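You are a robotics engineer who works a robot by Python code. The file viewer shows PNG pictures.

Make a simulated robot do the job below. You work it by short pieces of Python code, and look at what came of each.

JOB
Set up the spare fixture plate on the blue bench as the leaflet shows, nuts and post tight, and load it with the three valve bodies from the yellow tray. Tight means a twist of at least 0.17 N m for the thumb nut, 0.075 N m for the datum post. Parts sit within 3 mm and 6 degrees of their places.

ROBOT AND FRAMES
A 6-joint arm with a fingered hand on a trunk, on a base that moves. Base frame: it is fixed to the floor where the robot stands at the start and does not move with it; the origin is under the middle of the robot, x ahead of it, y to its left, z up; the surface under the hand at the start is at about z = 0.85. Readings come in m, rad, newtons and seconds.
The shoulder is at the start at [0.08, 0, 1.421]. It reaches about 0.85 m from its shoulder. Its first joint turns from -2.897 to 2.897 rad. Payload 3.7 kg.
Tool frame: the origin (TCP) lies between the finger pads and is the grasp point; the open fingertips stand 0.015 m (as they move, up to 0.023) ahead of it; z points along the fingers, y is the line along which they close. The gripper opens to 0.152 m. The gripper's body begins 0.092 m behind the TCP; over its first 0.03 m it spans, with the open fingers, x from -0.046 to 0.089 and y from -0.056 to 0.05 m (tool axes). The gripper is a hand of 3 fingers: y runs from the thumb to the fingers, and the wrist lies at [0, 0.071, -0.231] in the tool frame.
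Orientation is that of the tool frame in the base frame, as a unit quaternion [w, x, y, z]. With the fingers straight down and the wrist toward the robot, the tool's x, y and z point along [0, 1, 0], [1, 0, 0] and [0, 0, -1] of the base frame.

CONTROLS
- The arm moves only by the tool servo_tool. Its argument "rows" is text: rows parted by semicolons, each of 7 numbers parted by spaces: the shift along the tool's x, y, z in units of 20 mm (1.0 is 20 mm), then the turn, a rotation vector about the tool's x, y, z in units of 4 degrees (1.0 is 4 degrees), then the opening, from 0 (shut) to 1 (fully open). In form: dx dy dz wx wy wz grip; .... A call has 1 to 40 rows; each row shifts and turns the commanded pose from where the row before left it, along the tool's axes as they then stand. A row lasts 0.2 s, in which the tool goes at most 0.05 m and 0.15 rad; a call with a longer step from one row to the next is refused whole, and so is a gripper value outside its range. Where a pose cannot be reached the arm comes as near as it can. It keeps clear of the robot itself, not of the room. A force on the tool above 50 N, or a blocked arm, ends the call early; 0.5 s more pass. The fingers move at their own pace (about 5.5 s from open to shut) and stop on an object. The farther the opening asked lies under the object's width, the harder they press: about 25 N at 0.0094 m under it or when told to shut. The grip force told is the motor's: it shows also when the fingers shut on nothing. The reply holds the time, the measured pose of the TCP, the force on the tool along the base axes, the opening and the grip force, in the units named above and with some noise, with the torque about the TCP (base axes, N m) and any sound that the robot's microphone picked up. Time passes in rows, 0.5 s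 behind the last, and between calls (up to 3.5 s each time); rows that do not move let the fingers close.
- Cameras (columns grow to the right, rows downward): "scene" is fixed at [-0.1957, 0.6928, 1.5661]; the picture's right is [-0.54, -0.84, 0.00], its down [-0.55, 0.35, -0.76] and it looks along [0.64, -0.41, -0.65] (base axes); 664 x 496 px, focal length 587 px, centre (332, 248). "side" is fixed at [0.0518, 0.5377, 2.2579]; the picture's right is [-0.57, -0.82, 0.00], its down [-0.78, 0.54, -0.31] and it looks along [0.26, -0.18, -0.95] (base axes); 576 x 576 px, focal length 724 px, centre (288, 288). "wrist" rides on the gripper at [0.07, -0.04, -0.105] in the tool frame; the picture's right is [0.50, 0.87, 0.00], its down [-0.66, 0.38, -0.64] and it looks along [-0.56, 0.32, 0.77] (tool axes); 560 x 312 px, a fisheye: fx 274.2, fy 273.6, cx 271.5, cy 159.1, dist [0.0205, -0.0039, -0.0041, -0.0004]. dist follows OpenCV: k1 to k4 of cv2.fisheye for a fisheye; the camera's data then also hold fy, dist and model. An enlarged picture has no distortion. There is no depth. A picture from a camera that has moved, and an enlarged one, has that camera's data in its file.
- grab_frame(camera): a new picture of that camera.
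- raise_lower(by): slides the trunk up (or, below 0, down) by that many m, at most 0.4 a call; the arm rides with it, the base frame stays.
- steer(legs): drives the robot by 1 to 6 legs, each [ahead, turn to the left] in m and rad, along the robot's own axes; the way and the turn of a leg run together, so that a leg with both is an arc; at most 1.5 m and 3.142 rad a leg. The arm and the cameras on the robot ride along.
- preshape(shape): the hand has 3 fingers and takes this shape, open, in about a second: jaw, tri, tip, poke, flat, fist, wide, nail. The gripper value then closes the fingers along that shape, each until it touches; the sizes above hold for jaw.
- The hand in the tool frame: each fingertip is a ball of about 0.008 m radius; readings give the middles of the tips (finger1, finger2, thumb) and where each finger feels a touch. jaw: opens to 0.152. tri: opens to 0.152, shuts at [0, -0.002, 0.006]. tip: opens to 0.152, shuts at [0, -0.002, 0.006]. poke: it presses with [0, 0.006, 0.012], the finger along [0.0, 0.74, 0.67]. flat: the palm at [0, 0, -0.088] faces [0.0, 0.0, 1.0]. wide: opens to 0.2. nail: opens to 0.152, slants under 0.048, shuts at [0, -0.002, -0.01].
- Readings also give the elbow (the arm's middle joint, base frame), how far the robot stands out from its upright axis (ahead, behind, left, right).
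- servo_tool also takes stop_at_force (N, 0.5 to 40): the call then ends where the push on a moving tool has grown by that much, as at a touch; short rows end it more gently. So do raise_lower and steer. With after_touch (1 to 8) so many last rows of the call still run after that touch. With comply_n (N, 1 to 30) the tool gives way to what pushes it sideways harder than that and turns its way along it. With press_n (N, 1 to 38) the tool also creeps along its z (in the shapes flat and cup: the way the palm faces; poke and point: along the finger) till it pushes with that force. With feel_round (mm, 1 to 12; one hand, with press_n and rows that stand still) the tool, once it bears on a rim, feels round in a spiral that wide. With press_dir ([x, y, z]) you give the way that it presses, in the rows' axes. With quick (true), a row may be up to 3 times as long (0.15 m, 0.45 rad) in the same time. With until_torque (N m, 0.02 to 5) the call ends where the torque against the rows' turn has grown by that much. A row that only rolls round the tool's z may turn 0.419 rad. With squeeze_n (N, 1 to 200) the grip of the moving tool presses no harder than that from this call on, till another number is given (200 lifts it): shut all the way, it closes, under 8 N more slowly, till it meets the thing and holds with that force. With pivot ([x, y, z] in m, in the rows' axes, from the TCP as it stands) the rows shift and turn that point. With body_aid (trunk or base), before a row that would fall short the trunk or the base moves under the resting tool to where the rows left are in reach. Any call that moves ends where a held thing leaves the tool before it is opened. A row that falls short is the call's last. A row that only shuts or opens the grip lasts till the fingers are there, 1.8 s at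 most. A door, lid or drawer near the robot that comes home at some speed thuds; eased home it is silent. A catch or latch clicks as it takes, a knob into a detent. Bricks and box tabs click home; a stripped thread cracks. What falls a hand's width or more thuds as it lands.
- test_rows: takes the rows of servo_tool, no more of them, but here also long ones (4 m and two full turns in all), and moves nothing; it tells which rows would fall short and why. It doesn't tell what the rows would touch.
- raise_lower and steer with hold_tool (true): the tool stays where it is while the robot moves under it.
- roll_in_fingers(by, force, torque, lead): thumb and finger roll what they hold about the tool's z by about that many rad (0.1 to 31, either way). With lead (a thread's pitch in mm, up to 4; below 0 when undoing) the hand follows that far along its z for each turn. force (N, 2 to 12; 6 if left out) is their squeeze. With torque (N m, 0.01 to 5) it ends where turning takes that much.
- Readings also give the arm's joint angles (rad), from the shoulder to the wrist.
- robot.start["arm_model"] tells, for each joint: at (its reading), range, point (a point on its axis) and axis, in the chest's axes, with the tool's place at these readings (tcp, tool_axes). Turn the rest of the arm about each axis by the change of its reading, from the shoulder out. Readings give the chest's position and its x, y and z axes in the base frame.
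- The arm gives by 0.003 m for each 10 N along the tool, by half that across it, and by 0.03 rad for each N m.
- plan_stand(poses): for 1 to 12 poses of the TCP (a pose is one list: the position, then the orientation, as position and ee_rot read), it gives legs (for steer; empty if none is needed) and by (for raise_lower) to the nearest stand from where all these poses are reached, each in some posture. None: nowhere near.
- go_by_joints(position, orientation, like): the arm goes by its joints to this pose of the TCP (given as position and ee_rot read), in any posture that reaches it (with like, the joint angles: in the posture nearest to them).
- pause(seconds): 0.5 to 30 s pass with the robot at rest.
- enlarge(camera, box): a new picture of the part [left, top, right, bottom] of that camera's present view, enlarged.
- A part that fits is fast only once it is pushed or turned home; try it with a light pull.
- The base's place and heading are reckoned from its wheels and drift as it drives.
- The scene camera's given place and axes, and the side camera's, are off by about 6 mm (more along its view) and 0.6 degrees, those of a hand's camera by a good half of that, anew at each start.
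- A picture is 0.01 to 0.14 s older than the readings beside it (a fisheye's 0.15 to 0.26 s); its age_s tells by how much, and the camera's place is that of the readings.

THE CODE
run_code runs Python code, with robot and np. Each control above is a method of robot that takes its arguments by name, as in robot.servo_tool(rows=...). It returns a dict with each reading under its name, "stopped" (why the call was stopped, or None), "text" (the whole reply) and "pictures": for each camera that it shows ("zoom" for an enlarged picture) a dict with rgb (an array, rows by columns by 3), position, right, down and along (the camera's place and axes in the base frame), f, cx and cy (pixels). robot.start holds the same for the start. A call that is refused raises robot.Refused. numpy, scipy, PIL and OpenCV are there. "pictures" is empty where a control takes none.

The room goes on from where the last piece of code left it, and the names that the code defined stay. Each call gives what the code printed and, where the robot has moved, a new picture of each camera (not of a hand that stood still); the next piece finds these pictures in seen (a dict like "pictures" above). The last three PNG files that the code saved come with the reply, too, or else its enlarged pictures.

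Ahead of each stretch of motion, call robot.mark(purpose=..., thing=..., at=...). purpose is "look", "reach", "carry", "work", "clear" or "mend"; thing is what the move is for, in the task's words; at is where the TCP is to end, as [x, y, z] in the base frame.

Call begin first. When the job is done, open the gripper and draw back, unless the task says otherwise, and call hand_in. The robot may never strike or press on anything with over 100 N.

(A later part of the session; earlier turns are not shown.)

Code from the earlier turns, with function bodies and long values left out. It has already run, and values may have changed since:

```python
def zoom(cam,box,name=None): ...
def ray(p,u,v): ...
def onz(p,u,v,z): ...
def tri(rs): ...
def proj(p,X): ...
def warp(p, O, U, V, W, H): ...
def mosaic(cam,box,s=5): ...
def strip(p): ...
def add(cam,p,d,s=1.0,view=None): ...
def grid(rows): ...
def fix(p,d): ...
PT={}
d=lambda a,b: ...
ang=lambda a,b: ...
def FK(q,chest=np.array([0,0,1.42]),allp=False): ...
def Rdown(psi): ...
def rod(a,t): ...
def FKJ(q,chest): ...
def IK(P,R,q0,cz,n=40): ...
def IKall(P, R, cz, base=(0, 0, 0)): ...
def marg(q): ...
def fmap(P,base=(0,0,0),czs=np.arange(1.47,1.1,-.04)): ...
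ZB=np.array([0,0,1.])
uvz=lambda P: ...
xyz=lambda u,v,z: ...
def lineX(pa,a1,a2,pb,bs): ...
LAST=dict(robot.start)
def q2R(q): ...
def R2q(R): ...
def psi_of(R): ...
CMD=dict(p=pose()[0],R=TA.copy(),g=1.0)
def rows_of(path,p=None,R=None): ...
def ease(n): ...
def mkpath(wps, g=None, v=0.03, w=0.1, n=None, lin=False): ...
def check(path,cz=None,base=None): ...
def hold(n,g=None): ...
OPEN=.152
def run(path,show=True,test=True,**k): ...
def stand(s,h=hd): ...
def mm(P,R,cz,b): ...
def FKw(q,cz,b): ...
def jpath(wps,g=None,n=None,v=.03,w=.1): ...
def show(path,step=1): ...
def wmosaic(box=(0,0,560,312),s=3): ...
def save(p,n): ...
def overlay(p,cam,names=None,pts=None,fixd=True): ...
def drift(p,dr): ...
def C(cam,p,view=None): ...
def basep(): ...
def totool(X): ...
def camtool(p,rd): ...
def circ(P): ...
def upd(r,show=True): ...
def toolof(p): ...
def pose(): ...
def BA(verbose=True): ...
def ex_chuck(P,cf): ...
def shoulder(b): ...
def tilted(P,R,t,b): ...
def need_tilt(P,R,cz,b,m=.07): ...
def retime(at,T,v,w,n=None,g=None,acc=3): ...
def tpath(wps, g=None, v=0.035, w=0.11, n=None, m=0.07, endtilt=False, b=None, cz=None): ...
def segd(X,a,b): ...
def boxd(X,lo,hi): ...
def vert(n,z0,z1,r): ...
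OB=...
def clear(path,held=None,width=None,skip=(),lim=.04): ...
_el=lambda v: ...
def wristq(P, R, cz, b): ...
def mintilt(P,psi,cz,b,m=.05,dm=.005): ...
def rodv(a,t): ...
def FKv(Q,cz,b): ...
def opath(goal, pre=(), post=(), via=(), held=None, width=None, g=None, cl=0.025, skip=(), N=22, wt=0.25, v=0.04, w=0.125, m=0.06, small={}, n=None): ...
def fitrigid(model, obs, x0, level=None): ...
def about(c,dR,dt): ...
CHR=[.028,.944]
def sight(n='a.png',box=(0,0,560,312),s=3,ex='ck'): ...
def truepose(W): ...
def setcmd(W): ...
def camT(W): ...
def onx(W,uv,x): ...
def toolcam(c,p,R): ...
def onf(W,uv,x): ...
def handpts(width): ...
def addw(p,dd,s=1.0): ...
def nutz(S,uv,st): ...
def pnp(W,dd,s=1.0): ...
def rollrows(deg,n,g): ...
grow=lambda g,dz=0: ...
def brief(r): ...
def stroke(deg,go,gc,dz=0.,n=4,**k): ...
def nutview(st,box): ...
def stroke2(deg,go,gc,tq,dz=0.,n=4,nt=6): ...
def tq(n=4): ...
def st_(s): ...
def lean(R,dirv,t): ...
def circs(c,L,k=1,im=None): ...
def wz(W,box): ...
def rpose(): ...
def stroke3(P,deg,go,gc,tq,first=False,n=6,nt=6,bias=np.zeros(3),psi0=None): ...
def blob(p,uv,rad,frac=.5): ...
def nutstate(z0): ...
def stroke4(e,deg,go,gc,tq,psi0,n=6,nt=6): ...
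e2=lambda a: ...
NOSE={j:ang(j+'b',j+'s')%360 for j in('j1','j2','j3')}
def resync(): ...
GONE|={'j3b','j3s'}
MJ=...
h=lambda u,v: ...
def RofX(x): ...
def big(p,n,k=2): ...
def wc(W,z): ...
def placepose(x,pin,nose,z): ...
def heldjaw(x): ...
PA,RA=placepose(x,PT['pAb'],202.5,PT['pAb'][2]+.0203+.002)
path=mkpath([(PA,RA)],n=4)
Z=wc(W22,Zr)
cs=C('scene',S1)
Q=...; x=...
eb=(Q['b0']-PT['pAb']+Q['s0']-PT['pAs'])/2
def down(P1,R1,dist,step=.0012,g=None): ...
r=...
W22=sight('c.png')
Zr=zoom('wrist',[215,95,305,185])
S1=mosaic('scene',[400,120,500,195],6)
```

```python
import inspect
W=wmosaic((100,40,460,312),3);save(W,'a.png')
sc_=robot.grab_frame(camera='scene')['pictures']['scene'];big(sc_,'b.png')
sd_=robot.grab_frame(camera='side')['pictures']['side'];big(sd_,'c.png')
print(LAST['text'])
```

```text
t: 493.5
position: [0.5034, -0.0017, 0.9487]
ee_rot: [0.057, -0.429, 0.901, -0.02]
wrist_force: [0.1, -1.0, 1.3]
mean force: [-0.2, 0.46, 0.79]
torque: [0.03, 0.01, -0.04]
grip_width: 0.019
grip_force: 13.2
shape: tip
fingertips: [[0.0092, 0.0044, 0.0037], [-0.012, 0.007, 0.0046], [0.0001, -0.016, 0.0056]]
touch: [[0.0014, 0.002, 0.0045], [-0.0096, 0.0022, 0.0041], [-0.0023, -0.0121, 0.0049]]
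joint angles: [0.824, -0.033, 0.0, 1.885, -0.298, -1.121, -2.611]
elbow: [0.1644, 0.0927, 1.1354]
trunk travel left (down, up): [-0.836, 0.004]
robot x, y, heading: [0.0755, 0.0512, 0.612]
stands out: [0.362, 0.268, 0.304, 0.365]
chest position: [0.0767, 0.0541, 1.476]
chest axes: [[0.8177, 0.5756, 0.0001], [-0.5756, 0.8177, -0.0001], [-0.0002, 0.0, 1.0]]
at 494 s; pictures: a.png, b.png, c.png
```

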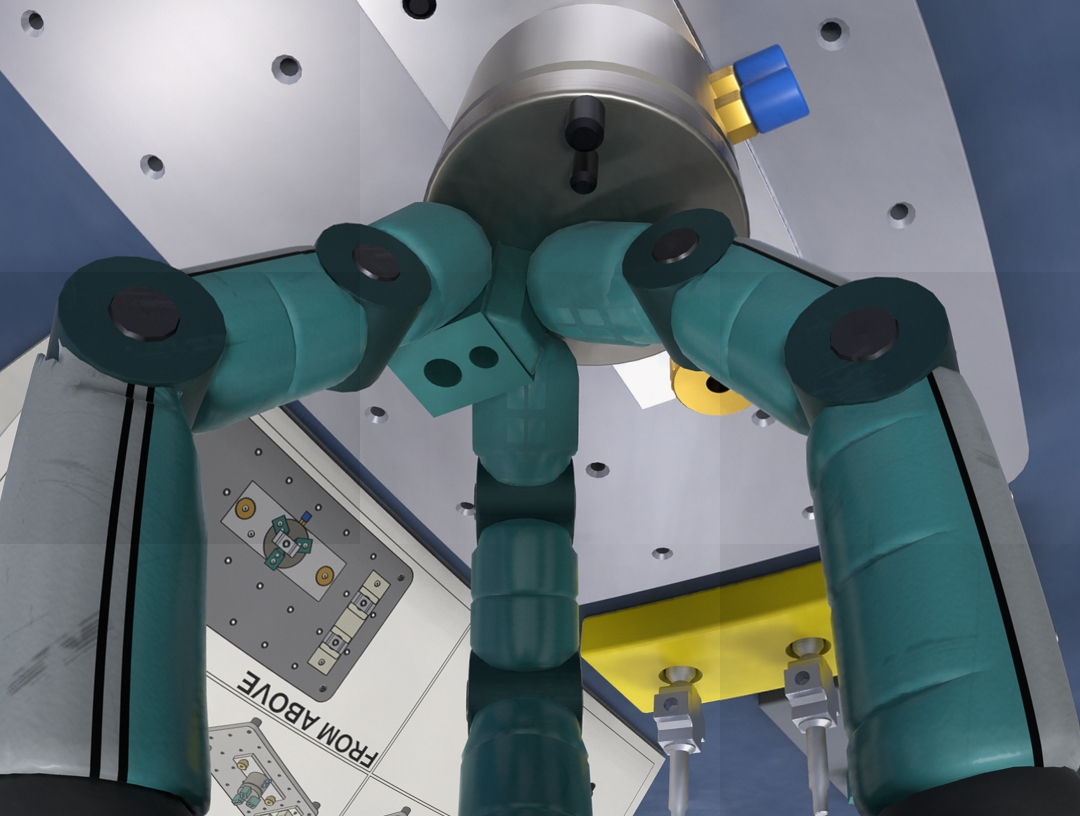

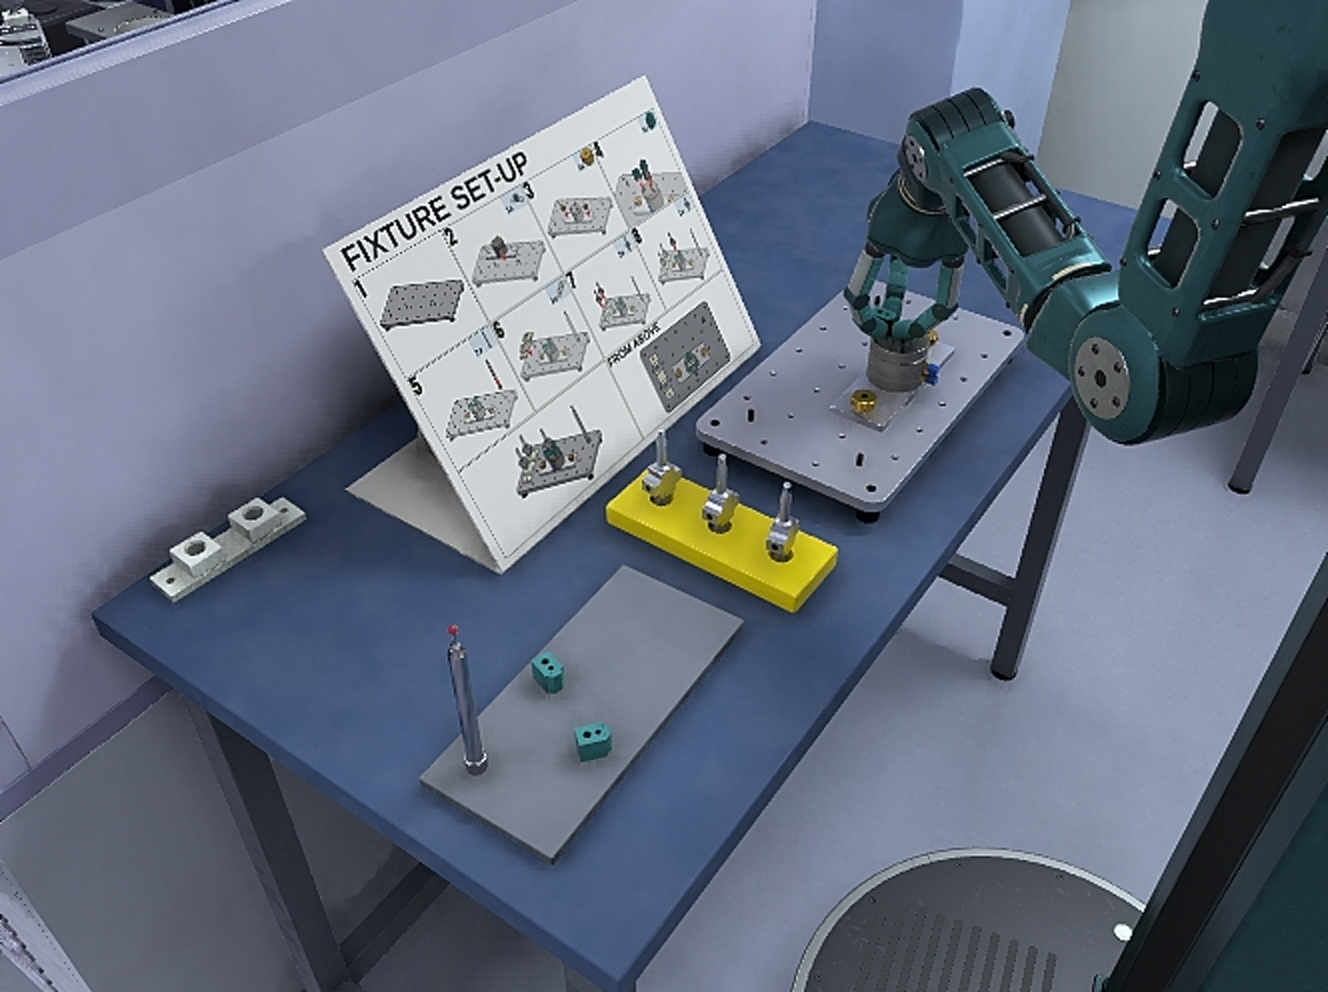

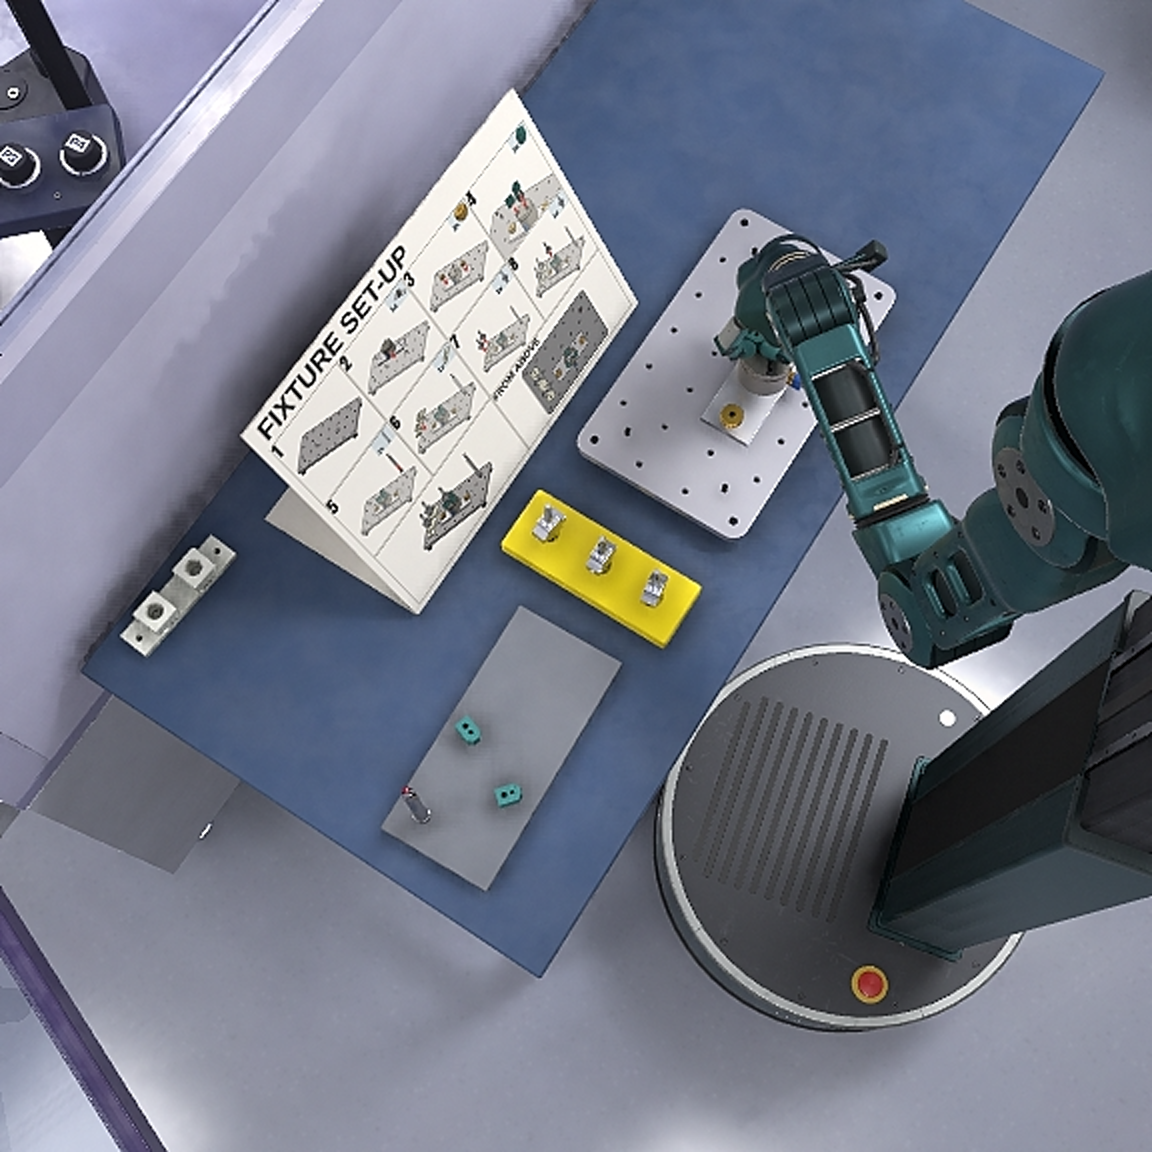

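```python
W=sight('a.png',(100,40,460,312),3)
S1=mosaic('scene',[400,110,500,220],6);big(S1,'b.png',2)
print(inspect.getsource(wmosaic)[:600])
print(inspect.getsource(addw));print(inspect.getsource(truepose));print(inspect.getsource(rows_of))
```

```text
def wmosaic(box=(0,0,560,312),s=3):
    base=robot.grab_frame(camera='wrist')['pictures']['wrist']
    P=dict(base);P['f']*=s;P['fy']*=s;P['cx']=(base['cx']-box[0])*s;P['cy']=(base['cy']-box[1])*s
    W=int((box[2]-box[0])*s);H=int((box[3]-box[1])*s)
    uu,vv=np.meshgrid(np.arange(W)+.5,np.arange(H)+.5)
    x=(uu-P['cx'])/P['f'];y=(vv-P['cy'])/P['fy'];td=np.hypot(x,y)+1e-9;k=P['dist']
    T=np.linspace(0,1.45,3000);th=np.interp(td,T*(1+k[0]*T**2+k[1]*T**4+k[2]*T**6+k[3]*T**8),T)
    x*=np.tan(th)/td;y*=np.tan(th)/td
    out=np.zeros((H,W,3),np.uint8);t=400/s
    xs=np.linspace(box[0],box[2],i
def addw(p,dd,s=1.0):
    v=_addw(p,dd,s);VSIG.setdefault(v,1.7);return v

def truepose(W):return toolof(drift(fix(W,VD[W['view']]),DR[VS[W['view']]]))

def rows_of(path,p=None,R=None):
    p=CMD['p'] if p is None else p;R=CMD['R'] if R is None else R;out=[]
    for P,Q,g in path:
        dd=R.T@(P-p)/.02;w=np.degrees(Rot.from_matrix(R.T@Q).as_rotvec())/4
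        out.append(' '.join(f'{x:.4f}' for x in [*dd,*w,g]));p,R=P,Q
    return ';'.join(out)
at 494 s; pictures: a.png, b.png
```

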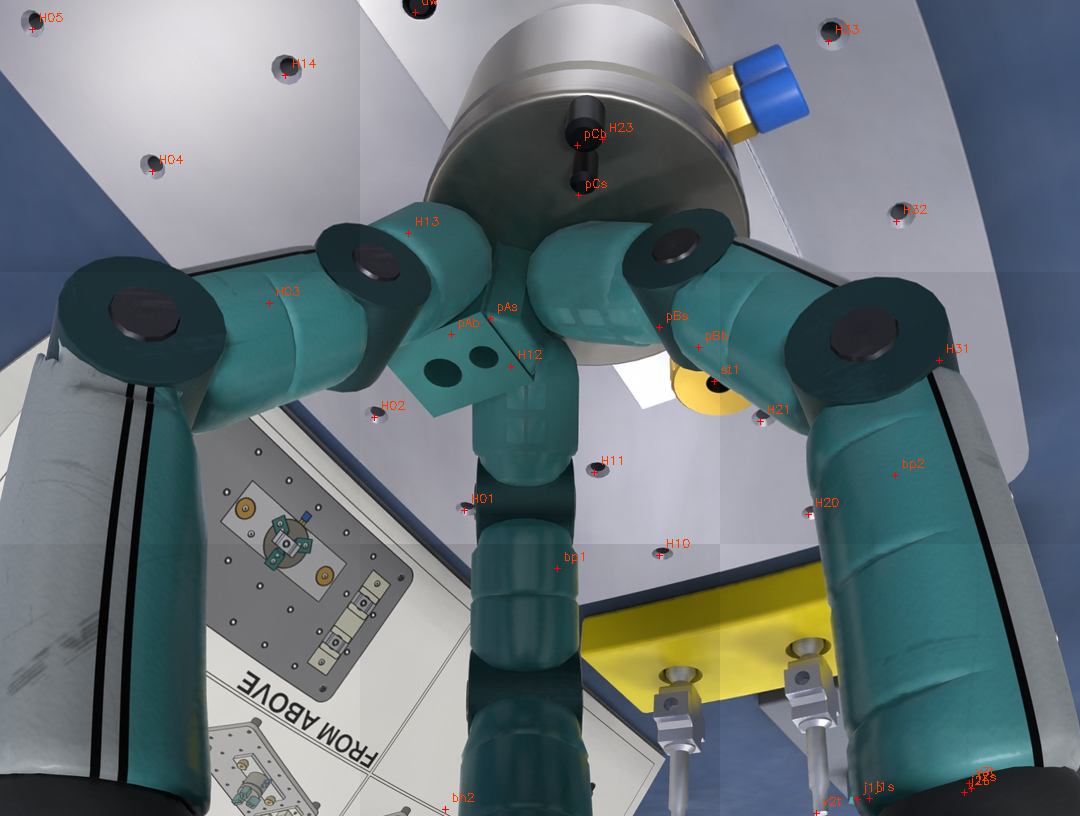

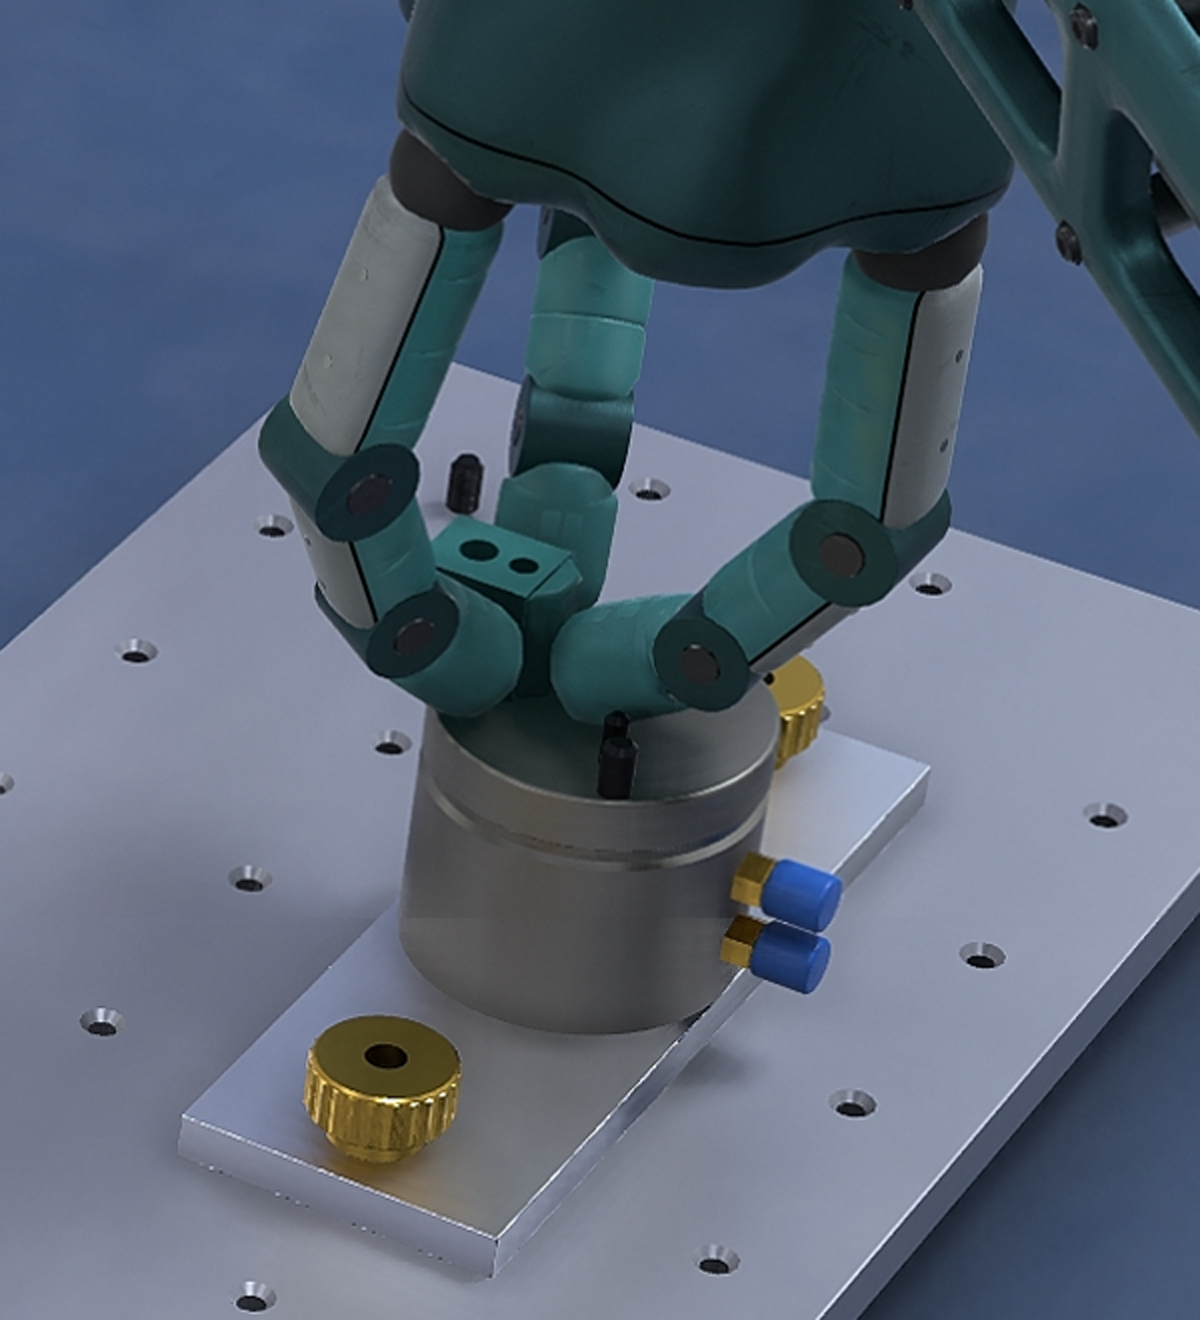

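```python
keep=dict(CMD)
cw=pnp(W,{'H05':(33,23),'H14':(286,69),'H04':(152,167),'H33':(833,34),'H32':(901,215),'H02':(376,415),'H11':(597,470),'H10':(662,553),'pCb':(584,137),'pCs':(583,185)},3)
cs=C('scene',S1)
for a,b,n in[((442,373),(478,549),'pAb'),((483,357),(524,566),'pAs')]:
    X,e=tri([ray(cw,*a),ray(cs,*h(*b))]);print(n,X,e,(X-PT[n])*1000)
print(keep,CMD)
S2=mosaic('scene',[200,300,330,400],6);save(overlay(S2,'scene',['j1b','j1s','j2b','j2s','ball']),'a.png')
```

```text
pnp max res 1.6 vd [-0.0007  0.001   0.0012 -0.0008  0.0002  0.0011] tool [ 0.5038 -0.0046  0.9488] psi 140.45 z [ 0.1198  0.0139 -0.9927]
pAb [0.5173 0.0006 0.9554] [0.0, 0.0] [ 0.2175  0.3737 11.1348]
pAs [ 0.5098 -0.0025  0.9553] [0.0001, 0.0001] [ 0.1942  0.2897 11.0616]
{'p': array([ 0.5024, -0.0055,  0.9487]), 'R': array([[-0.628 , -0.7688,  0.1205],
       [-0.7734,  0.6338,  0.0132],
       [-0.0865, -0.0849, -0.9926]]), 'g': 0.07894736842105264} {'p': array([ 0.5038, -0.0046,  0.9488]), 'R': array([[-0.6287, -0.7684,  0.1198],
       [-0.7728,  0.6345,  0.0139],
       [-0.0867, -0.0839, -0.9927]]), 'g': 0.07894736842105264}
at 494 s; pictures: a.png
```

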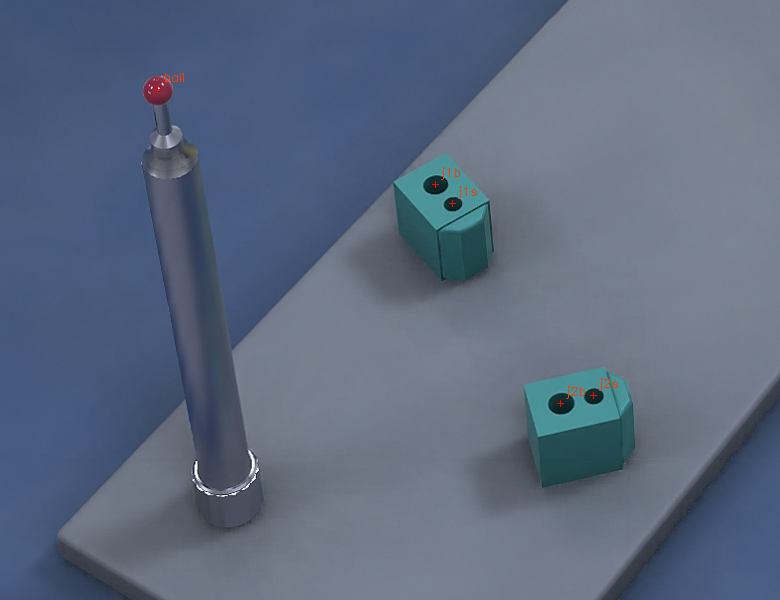

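```python
PT['jAb']=PT['pAb']+[.0002,.0003,.0111];PT['jAs']=PT['pAs']+[.0002,.0003,.0111];GONE|={'pAb','pAs'}
CHR[:]=[.033,.956]
R1=Rdown(NOSE['j1']);G1=PT['j1b']-.001*e2(NOSE['j1']);G1[2]=.8775
p0,R0=CMD['p'].copy(),CMD['R'].copy()
rel=[(p0+[0,0,z],R0,.028/OPEN) for z in(.0004,.0015,.004)]
keep=dict(CMD);CMD['p']=rel[-1][0];CMD['g']=rel[-1][2]
pa=opath((G1+[0,0,.05],R1),pre=[(p0+[0,0,.025],R0)],post=[(G1+[0,0,.024],R1)],g=.034/OPEN,skip=('j1',))
CMD.update(keep)
show(pa);clear(pa);print(len(pa))
print(robot.test_rows(rows=rows_of(rel+pa))['text'])
```

```text
[ 0.464 -0.195  0.961] psi 140 tilt 7 0.38
[ 0.466 -0.191  0.976] psi 141 tilt 6 0.35
[ 0.477 -0.16   0.98 ] psi 144 tilt 2 0.38
[ 0.49  -0.124  0.983] psi 147 tilt 0 0.42
[ 0.503 -0.087  0.985] psi 151 tilt 0 0.46
[ 0.514 -0.05   0.986] psi 154 tilt 0 0.5
[ 0.523 -0.012  0.988] psi 158 tilt 0 0.52
[0.53  0.026 0.99 ] psi 161 tilt 0 0.49
[0.534 0.065 0.992] psi 165 tilt 0 0.47
[0.535 0.103 0.988] psi 169 tilt 0 0.47
[0.533 0.14  0.977] psi 172 tilt 0 0.5
[0.529 0.177 0.964] psi 176 tilt 0 0.53
[0.522 0.213 0.951] psi 179 tilt 0 0.56
[0.515 0.249 0.939] psi -178 tilt 0 0.59
[0.507 0.28  0.929] psi -175 tilt 0 0.62
[0.507 0.281 0.909] psi -175 tilt 0 0.68
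[0.507 0.281 0.902] psi -175 tilt 0 0.7
clearance {'chuck': (-0.009, 0, 0), 'valves': (0.023, 9, 24), 'j1': (0.007, 16, 12), 'post': (0.02, 15, 19), 'table': (0.031, 16, 0)}
17
every row is in reach
fingertips at the last pose, as now bent (base frame): [[0.354, 0.444, 0.897], [0.35, 0.465, 0.897], [0.374, 0.455, 0.896]]
at 494 s; pictures: scene, wrist, side
```

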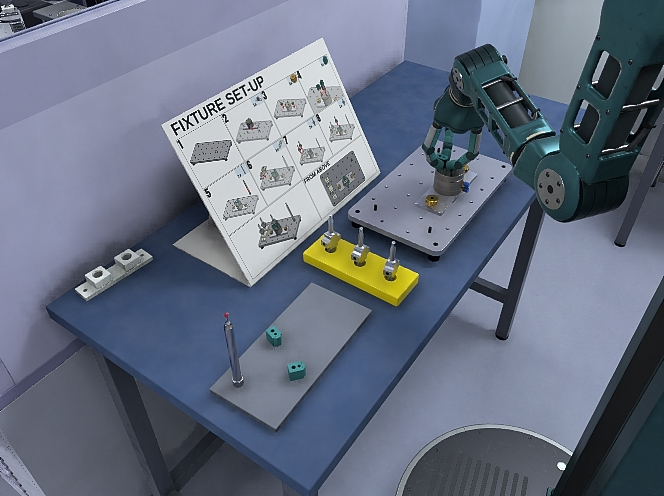

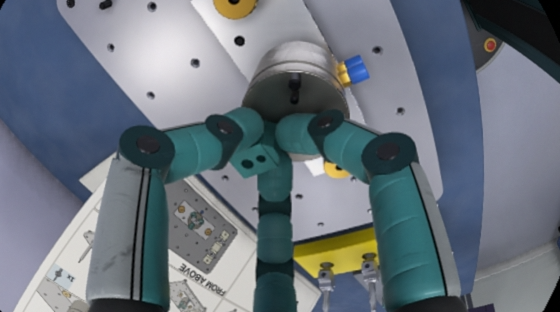

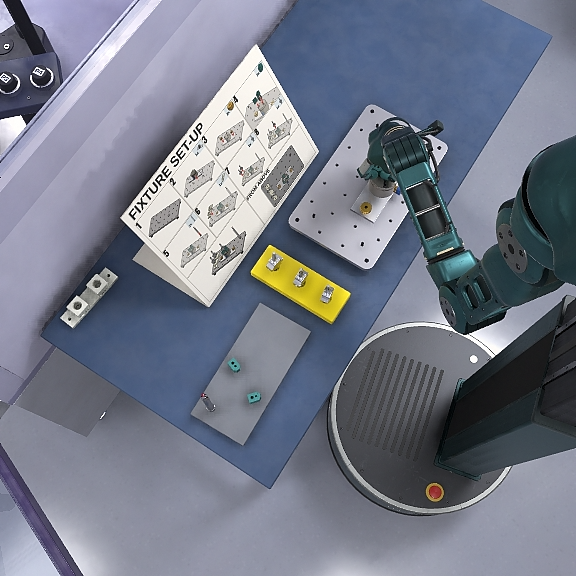

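```python
keep=dict(CMD);CMD['p']=rel[-1][0];CMD['g']=rel[-1][2]
pa=opath((G1+[0,0,.055],R1),pre=[(p0+[0,0,.035],R0)],post=[(G1+[0,0,.024],R1)],g=.034/OPEN,skip=('j1',))
CMD.update(keep);clear(pa[1:])
robot.mark(purpose='clear',thing='first jaw',at=(p0+[0,0,.03]).tolist())
r=run(rel+pa[:1],show=False);brief(r)
if not r['stopped']:
    robot.mark(purpose='reach',thing='second jaw',at=G1.tolist())
    r=run(pa[1:]+pa[-1:]*1)
W=sight('a.png')
S2=mosaic('scene',[200,290,330,400],6);big(S2,'b.png',1.5)
S1=mosaic('scene',[410,140,490,220],6);big(S1,'c.png',2)
```

```text
clearance {'chuck': (0.006, 0, 0), 'valves': (0.023, 9, 24), 'j1': (0.007, 16, 12), 'post': (0.02, 14, 19), 'table': (0.031, 16, 0)}
pose err mm [-0.7  -2.06 -0.33] deg [-0.15  0.04 -0.  ]
t 495.6 pos [0.5029, -0.0034, 0.9609] psi 140.7 F [0.0, 0.3, -0.5] T [-0.01, -0.01, 0.03] w 0.0336 0.1 None []
t: 499.5
position: [0.3594, 0.4548, 0.9001]
wrist_force: [-0.5, -0.1, 0.1]
torque: [-0.02, -0.02, 0.0]
grip_width: 0.0345
grip_force: 0.2
shape: tip
fingertips: [[0.0225, 0.013, 0.0057], [-0.022, 0.013, 0.0059], [0.0, -0.0246, 0.0063]]
joint angles: [-0.555, 0.243, 0.0, 1.379, -0.62, -1.306, -1.997]
joints allow a turn about the tool's z of: [5.236, -0.698]
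trunk travel left (down, up): [-0.836, 0.004]
pose err mm [-0.02 -0.43 -1.55] deg [-0.18  0.44 -0.05]
at 500 s; pictures: scene, wrist, side, a.png, b.png, c.png
```

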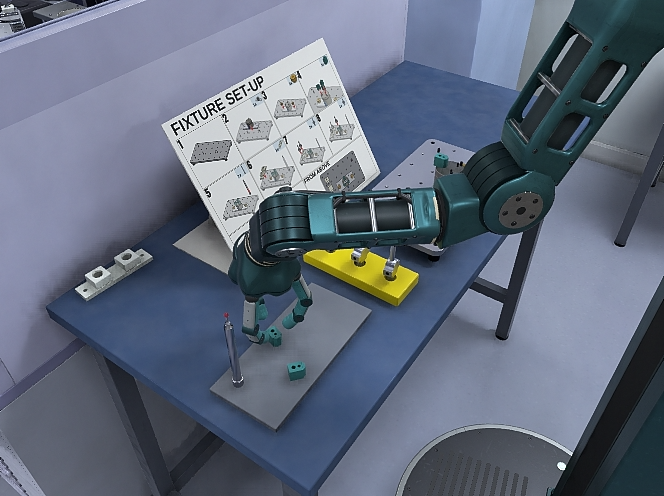

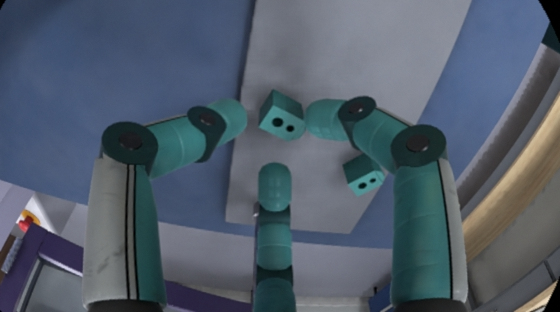

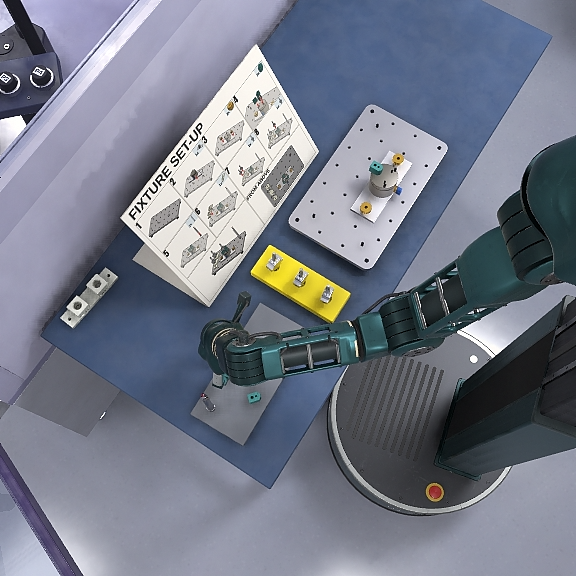

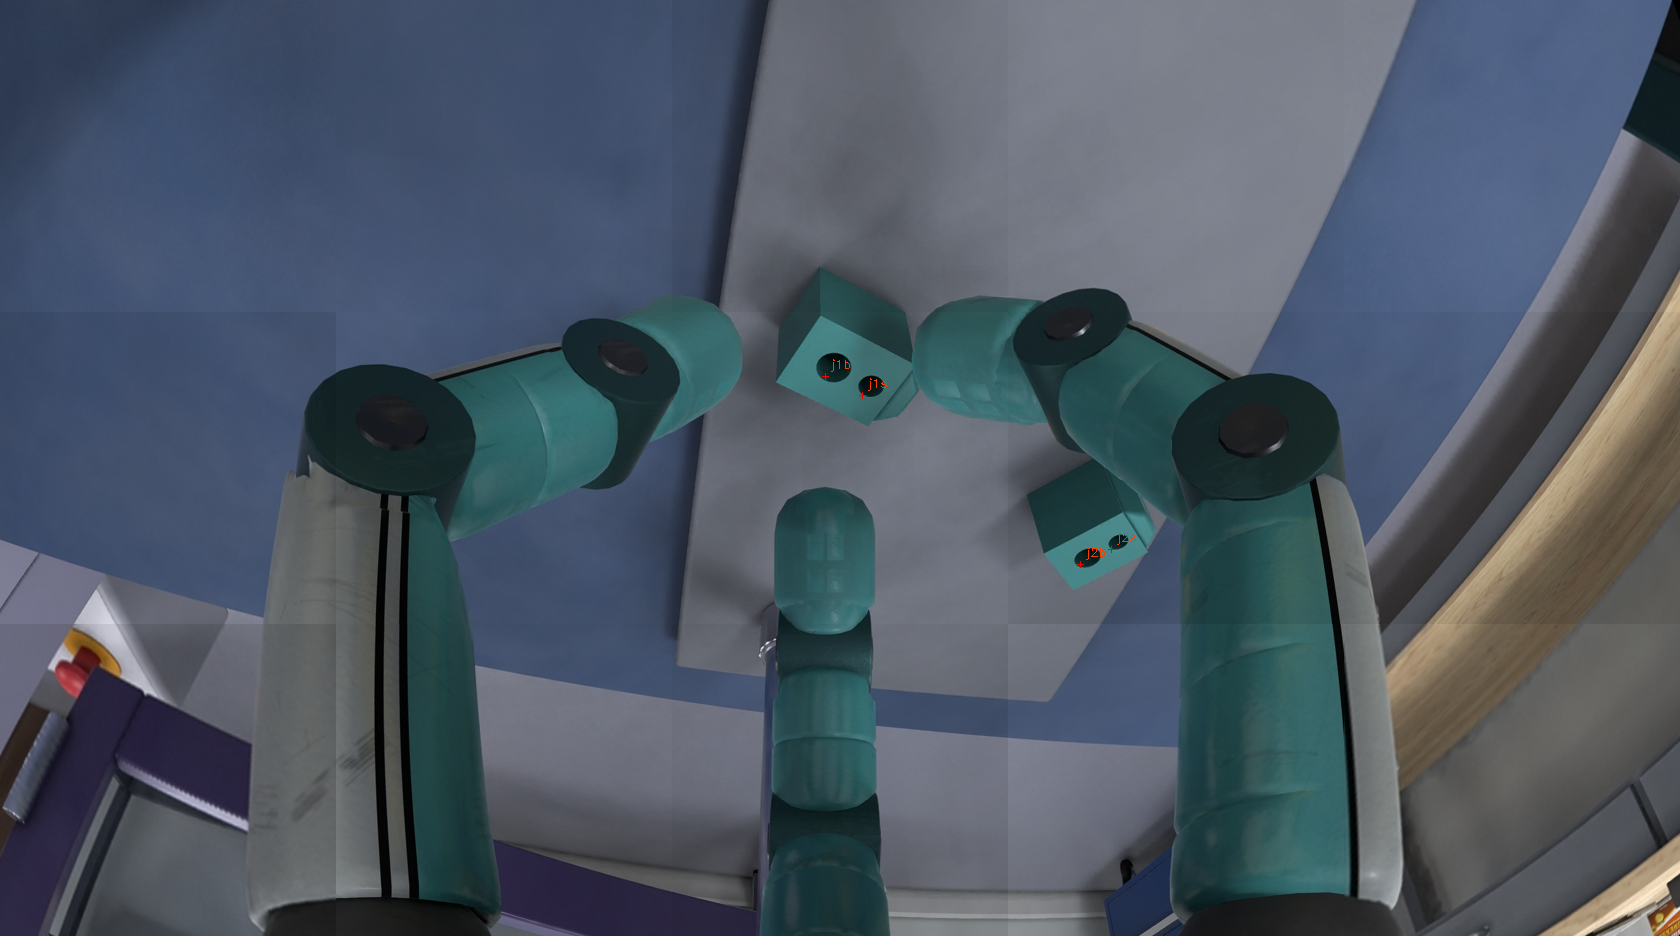

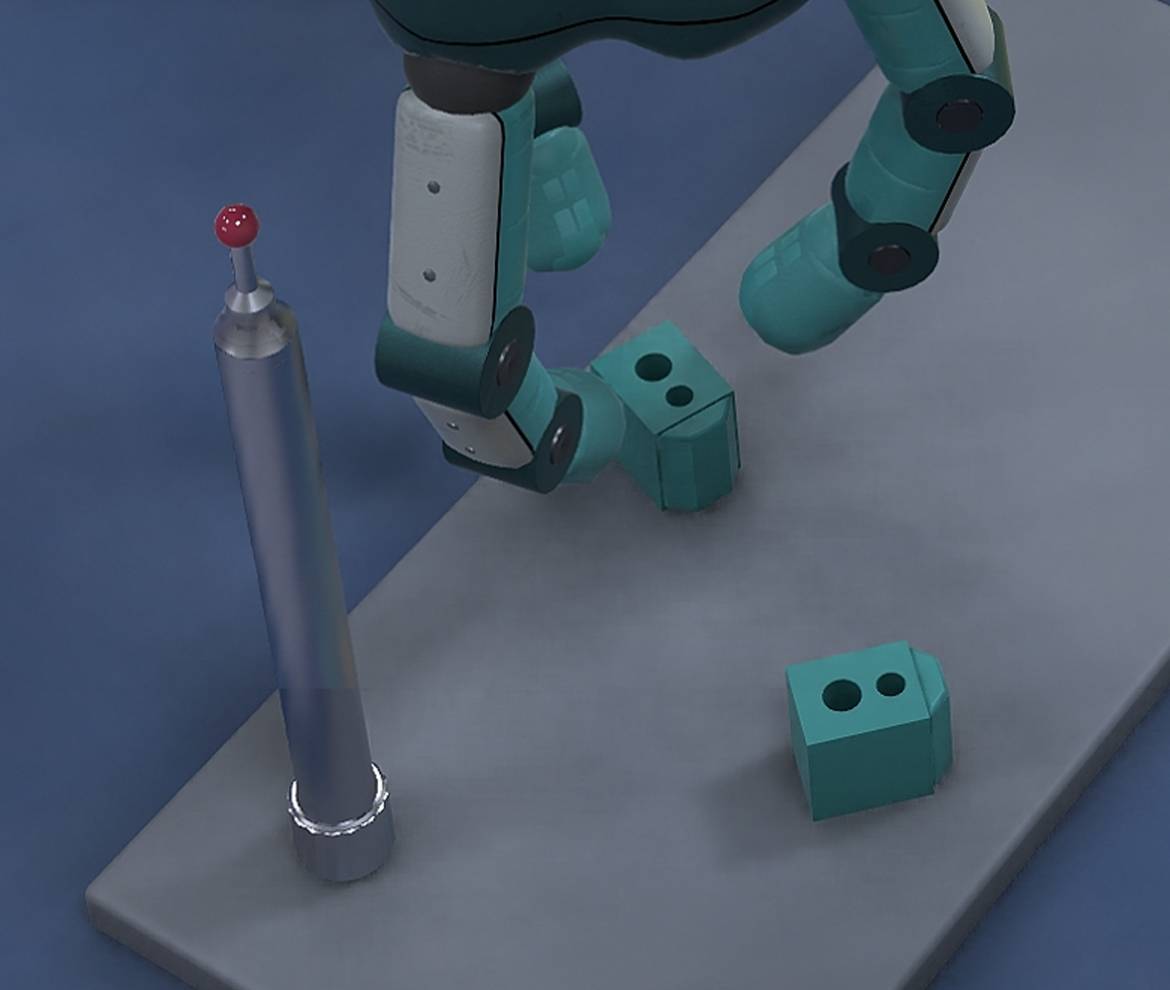

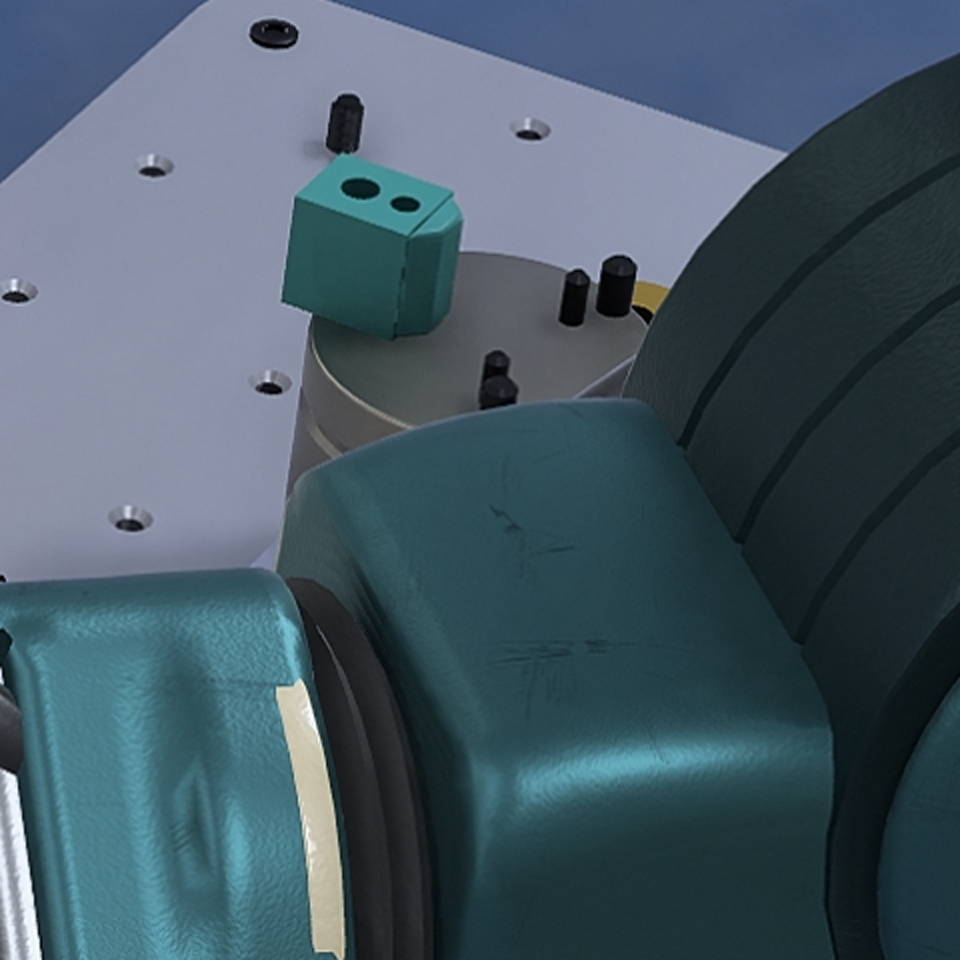

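```python
cw=pnp(W,{'j1b':(834,367),'j1s':(872,386),'j2b':(1088,557),'j2s':(1119,542)},3)
R1=Rdown(NOSE['j1']);G1=PT['j1b']-.001*e2(NOSE['j1']);G1[2]=.8775
pa=mkpath([(G1+[0,0,.012],R1),(G1,R1)],n=4)
r=run(pa,show=False,stop_at_force=6);brief(r)
if not r['stopped']:
    r=run(hold(2,.012/OPEN),squeeze_n=10)
W=sight('a.png',(120,30,440,250),3)
S2=mosaic('scene',[220,290,330,400],6);big(S2,'b.png',1.5)
```

```text
pnp max res 0.8 vd [-0.0012  0.0012  0.0003 -0.0027 -0.0026 -0.0001] tool [0.3625 0.4543 0.9008] psi -175.02 z [-0.0075  0.0003 -1.    ]
pose err mm [-0.01 -1.43 -0.8 ] deg [-0.02 -0.21 -0.06]
t 501.0 pos [0.3594, 0.4538, 0.8774] psi -174.6 F [-0.2, 0.0, 0.0] T [0.02, -0.02, 0.01] w 0.0345 0.0 None []
t: 502.8
position: [0.3593, 0.4536, 0.8774]
wrist_force: [-0.1, -0.3, -0.4]
mean force: [-0.06, 0.11, -0.07]
torque: [-0.01, -0.01, 0.01]
grip_width: 0.017
grip_force: 9.4
shape: tip
fingertips: [[0.0144, 0.0081, 0.006], [-0.0129, 0.0083, 0.0048], [0.0009, -0.0116, 0.0055]]
touch: [[0.0085, 0.0076, 0.0047], [-0.0085, 0.0071, 0.0049], [-0.0002, -0.0057, 0.0053]]
joint angles: [-0.56, 0.243, 0.0, 1.288, -0.649, -1.23, -1.934]
joints allow a turn about the tool's z of: [1.92, -0.698]
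trunk travel left (down, up): [-0.836, 0.004]
pose err mm [-0.12 -1.61 -0.88] deg [-0.01 -0.21 -0.06]
at 503 s; pictures: scene, wrist, side, a.png, b.png
```

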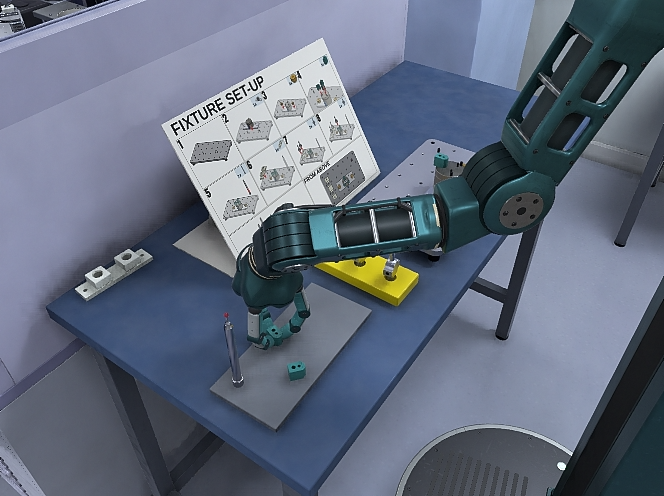

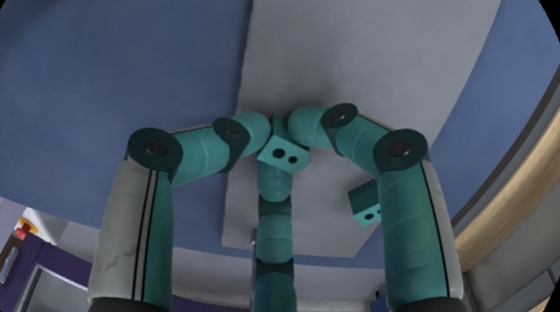

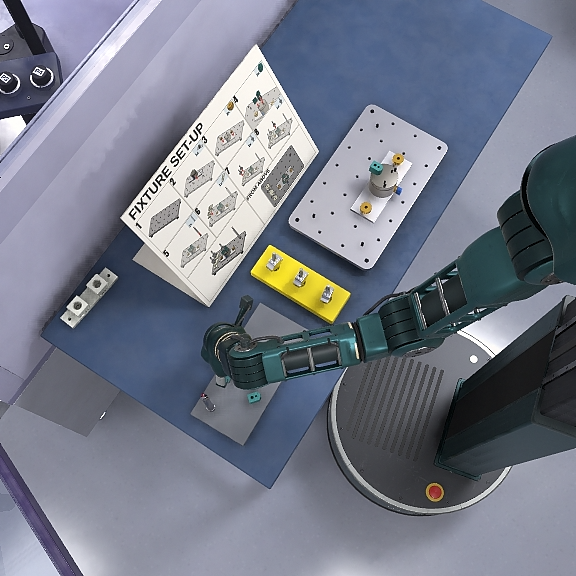

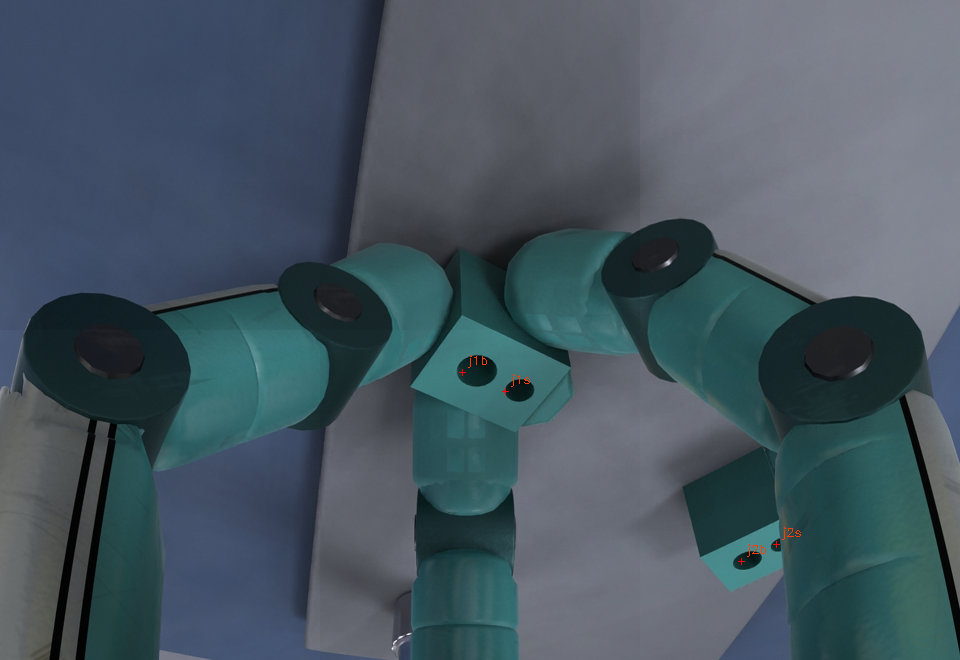

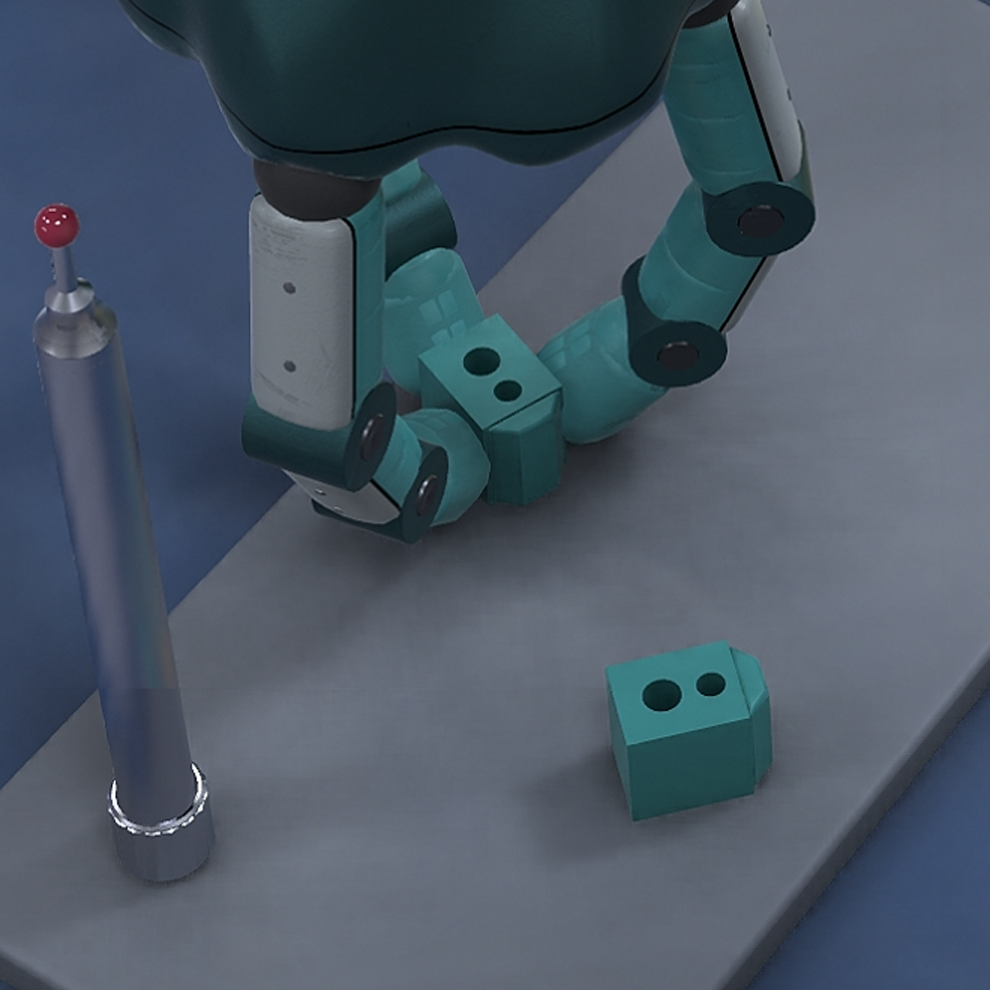

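```python
cw=pnp(W,{'j2b':(747,560)},3)
cs=C('scene',S2);k15=lambda u,v:(u/1.5,v/1.5)
obs=[(cw,n,uv) for n,uv in dict(b=(477,371),s=(520,390),bl=(461,316),fl=(569,363),fr=(519,432),br=(411,386),bl0=(461,249)).items()]+[(cs,n,k15(*uv)) for n,uv in dict(b=(481,361),s=(507,390),bl=(496,314),fl=(562,386),fr=(486,430),br=(417,356)).items()]
x,J=fitrigid(MJ,obs,np.r_[PT['j1b'],0,0,np.radians(185)]);print(x[:3],PT['j1b'],CMD['R'].T@(x[:3]-CMD['p']))
HJ=heldjaw(x);print(ang('pCb','pCs'),ang('pBb','pBs'),ang('pAb','pAs'))
PH,RH=placepose(x,PT['pCb'],82.4,.9443+.0203+.003)
OB.pop('j1');GONE|={'j1b','j1s'}
pa=opath((PH+[0,0,.018],RH),pre=[(CMD['p']+[0,0,.03],CMD['R'])],post=[(PH,RH)],held=HJ)
show(pa);clear(pa,HJ)
```

```text
pnp max res 0.7 vd [-0.0006  0.0001  0.0002 -0.0002 -0.0015  0.0004] tool [0.3625 0.4518 0.8766] psi -175.02 z [ 0.0043  0.0006 -1.    ]
fit res [-0.8 -0.6  0.1 -0.2 -1.1 -1.6  2.1  2.9 -1.4  0.3 -0.1  1.4 -2.  -1.2
  0.9  0.8  1.7  0.6  0.4  0.5  1.3 -0.9 -0.5 -0.4  1.   1.5] tilt [1.04 0.16] yaw 186.19
[0.3605 0.4512 0.8814] [0.3611 0.4526 0.8805] [ 0.0005  0.002  -0.0048]
84.32573694291123 -37.341472223983494 -158.32223577225423
[0.507 0.28  0.884] psi -175 tilt 0 0.76
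[0.507 0.28  0.904] psi -175 tilt 0 0.7
[0.52  0.258 0.915] psi -180 tilt 0 0.65
[0.537 0.227 0.928] psi 174 tilt 0 0.6
[0.553 0.196 0.94 ] psi 168 tilt 0 0.55
[0.567 0.164 0.953] psi 162 tilt 0 0.5
[0.58  0.131 0.966] psi 155 tilt 0 0.45
[0.588 0.097 0.978] psi 148 tilt 0 0.4
[0.588 0.061 0.986] psi 142 tilt 0 0.35
[0.58  0.026 0.988] psi 135 tilt 0 0.32
[ 0.568 -0.009  0.989] psi 128 tilt 0 0.29
[ 0.553 -0.042  0.99 ] psi 122 tilt 0 0.26
[ 0.537 -0.074  0.992] psi 115 tilt 0 0.23
[ 0.519 -0.104  0.994] psi 108 tilt 0 0.2
[ 0.501 -0.133  0.996] psi 102 tilt 0 0.18
[ 0.482 -0.162  0.995] psi 95 tilt 0 0.16
[ 0.462 -0.19   0.989] psi 88 tilt 0 0.16
[ 0.444 -0.215  0.984] psi 83 tilt 1 0.17
[ 0.441 -0.219  0.97 ] psi 81 tilt 1 0.19
[ 0.441 -0.219  0.963] psi 81 tilt 1 0.21
clearance {'post': (0.027, 1, 19), 'table': (0.012, 0, 42), 'valves': (0.023, 8, 0), 'chuck': (-0.009, 19, 42)}
at 503 s; pictures: none, as the robot has not moved
```

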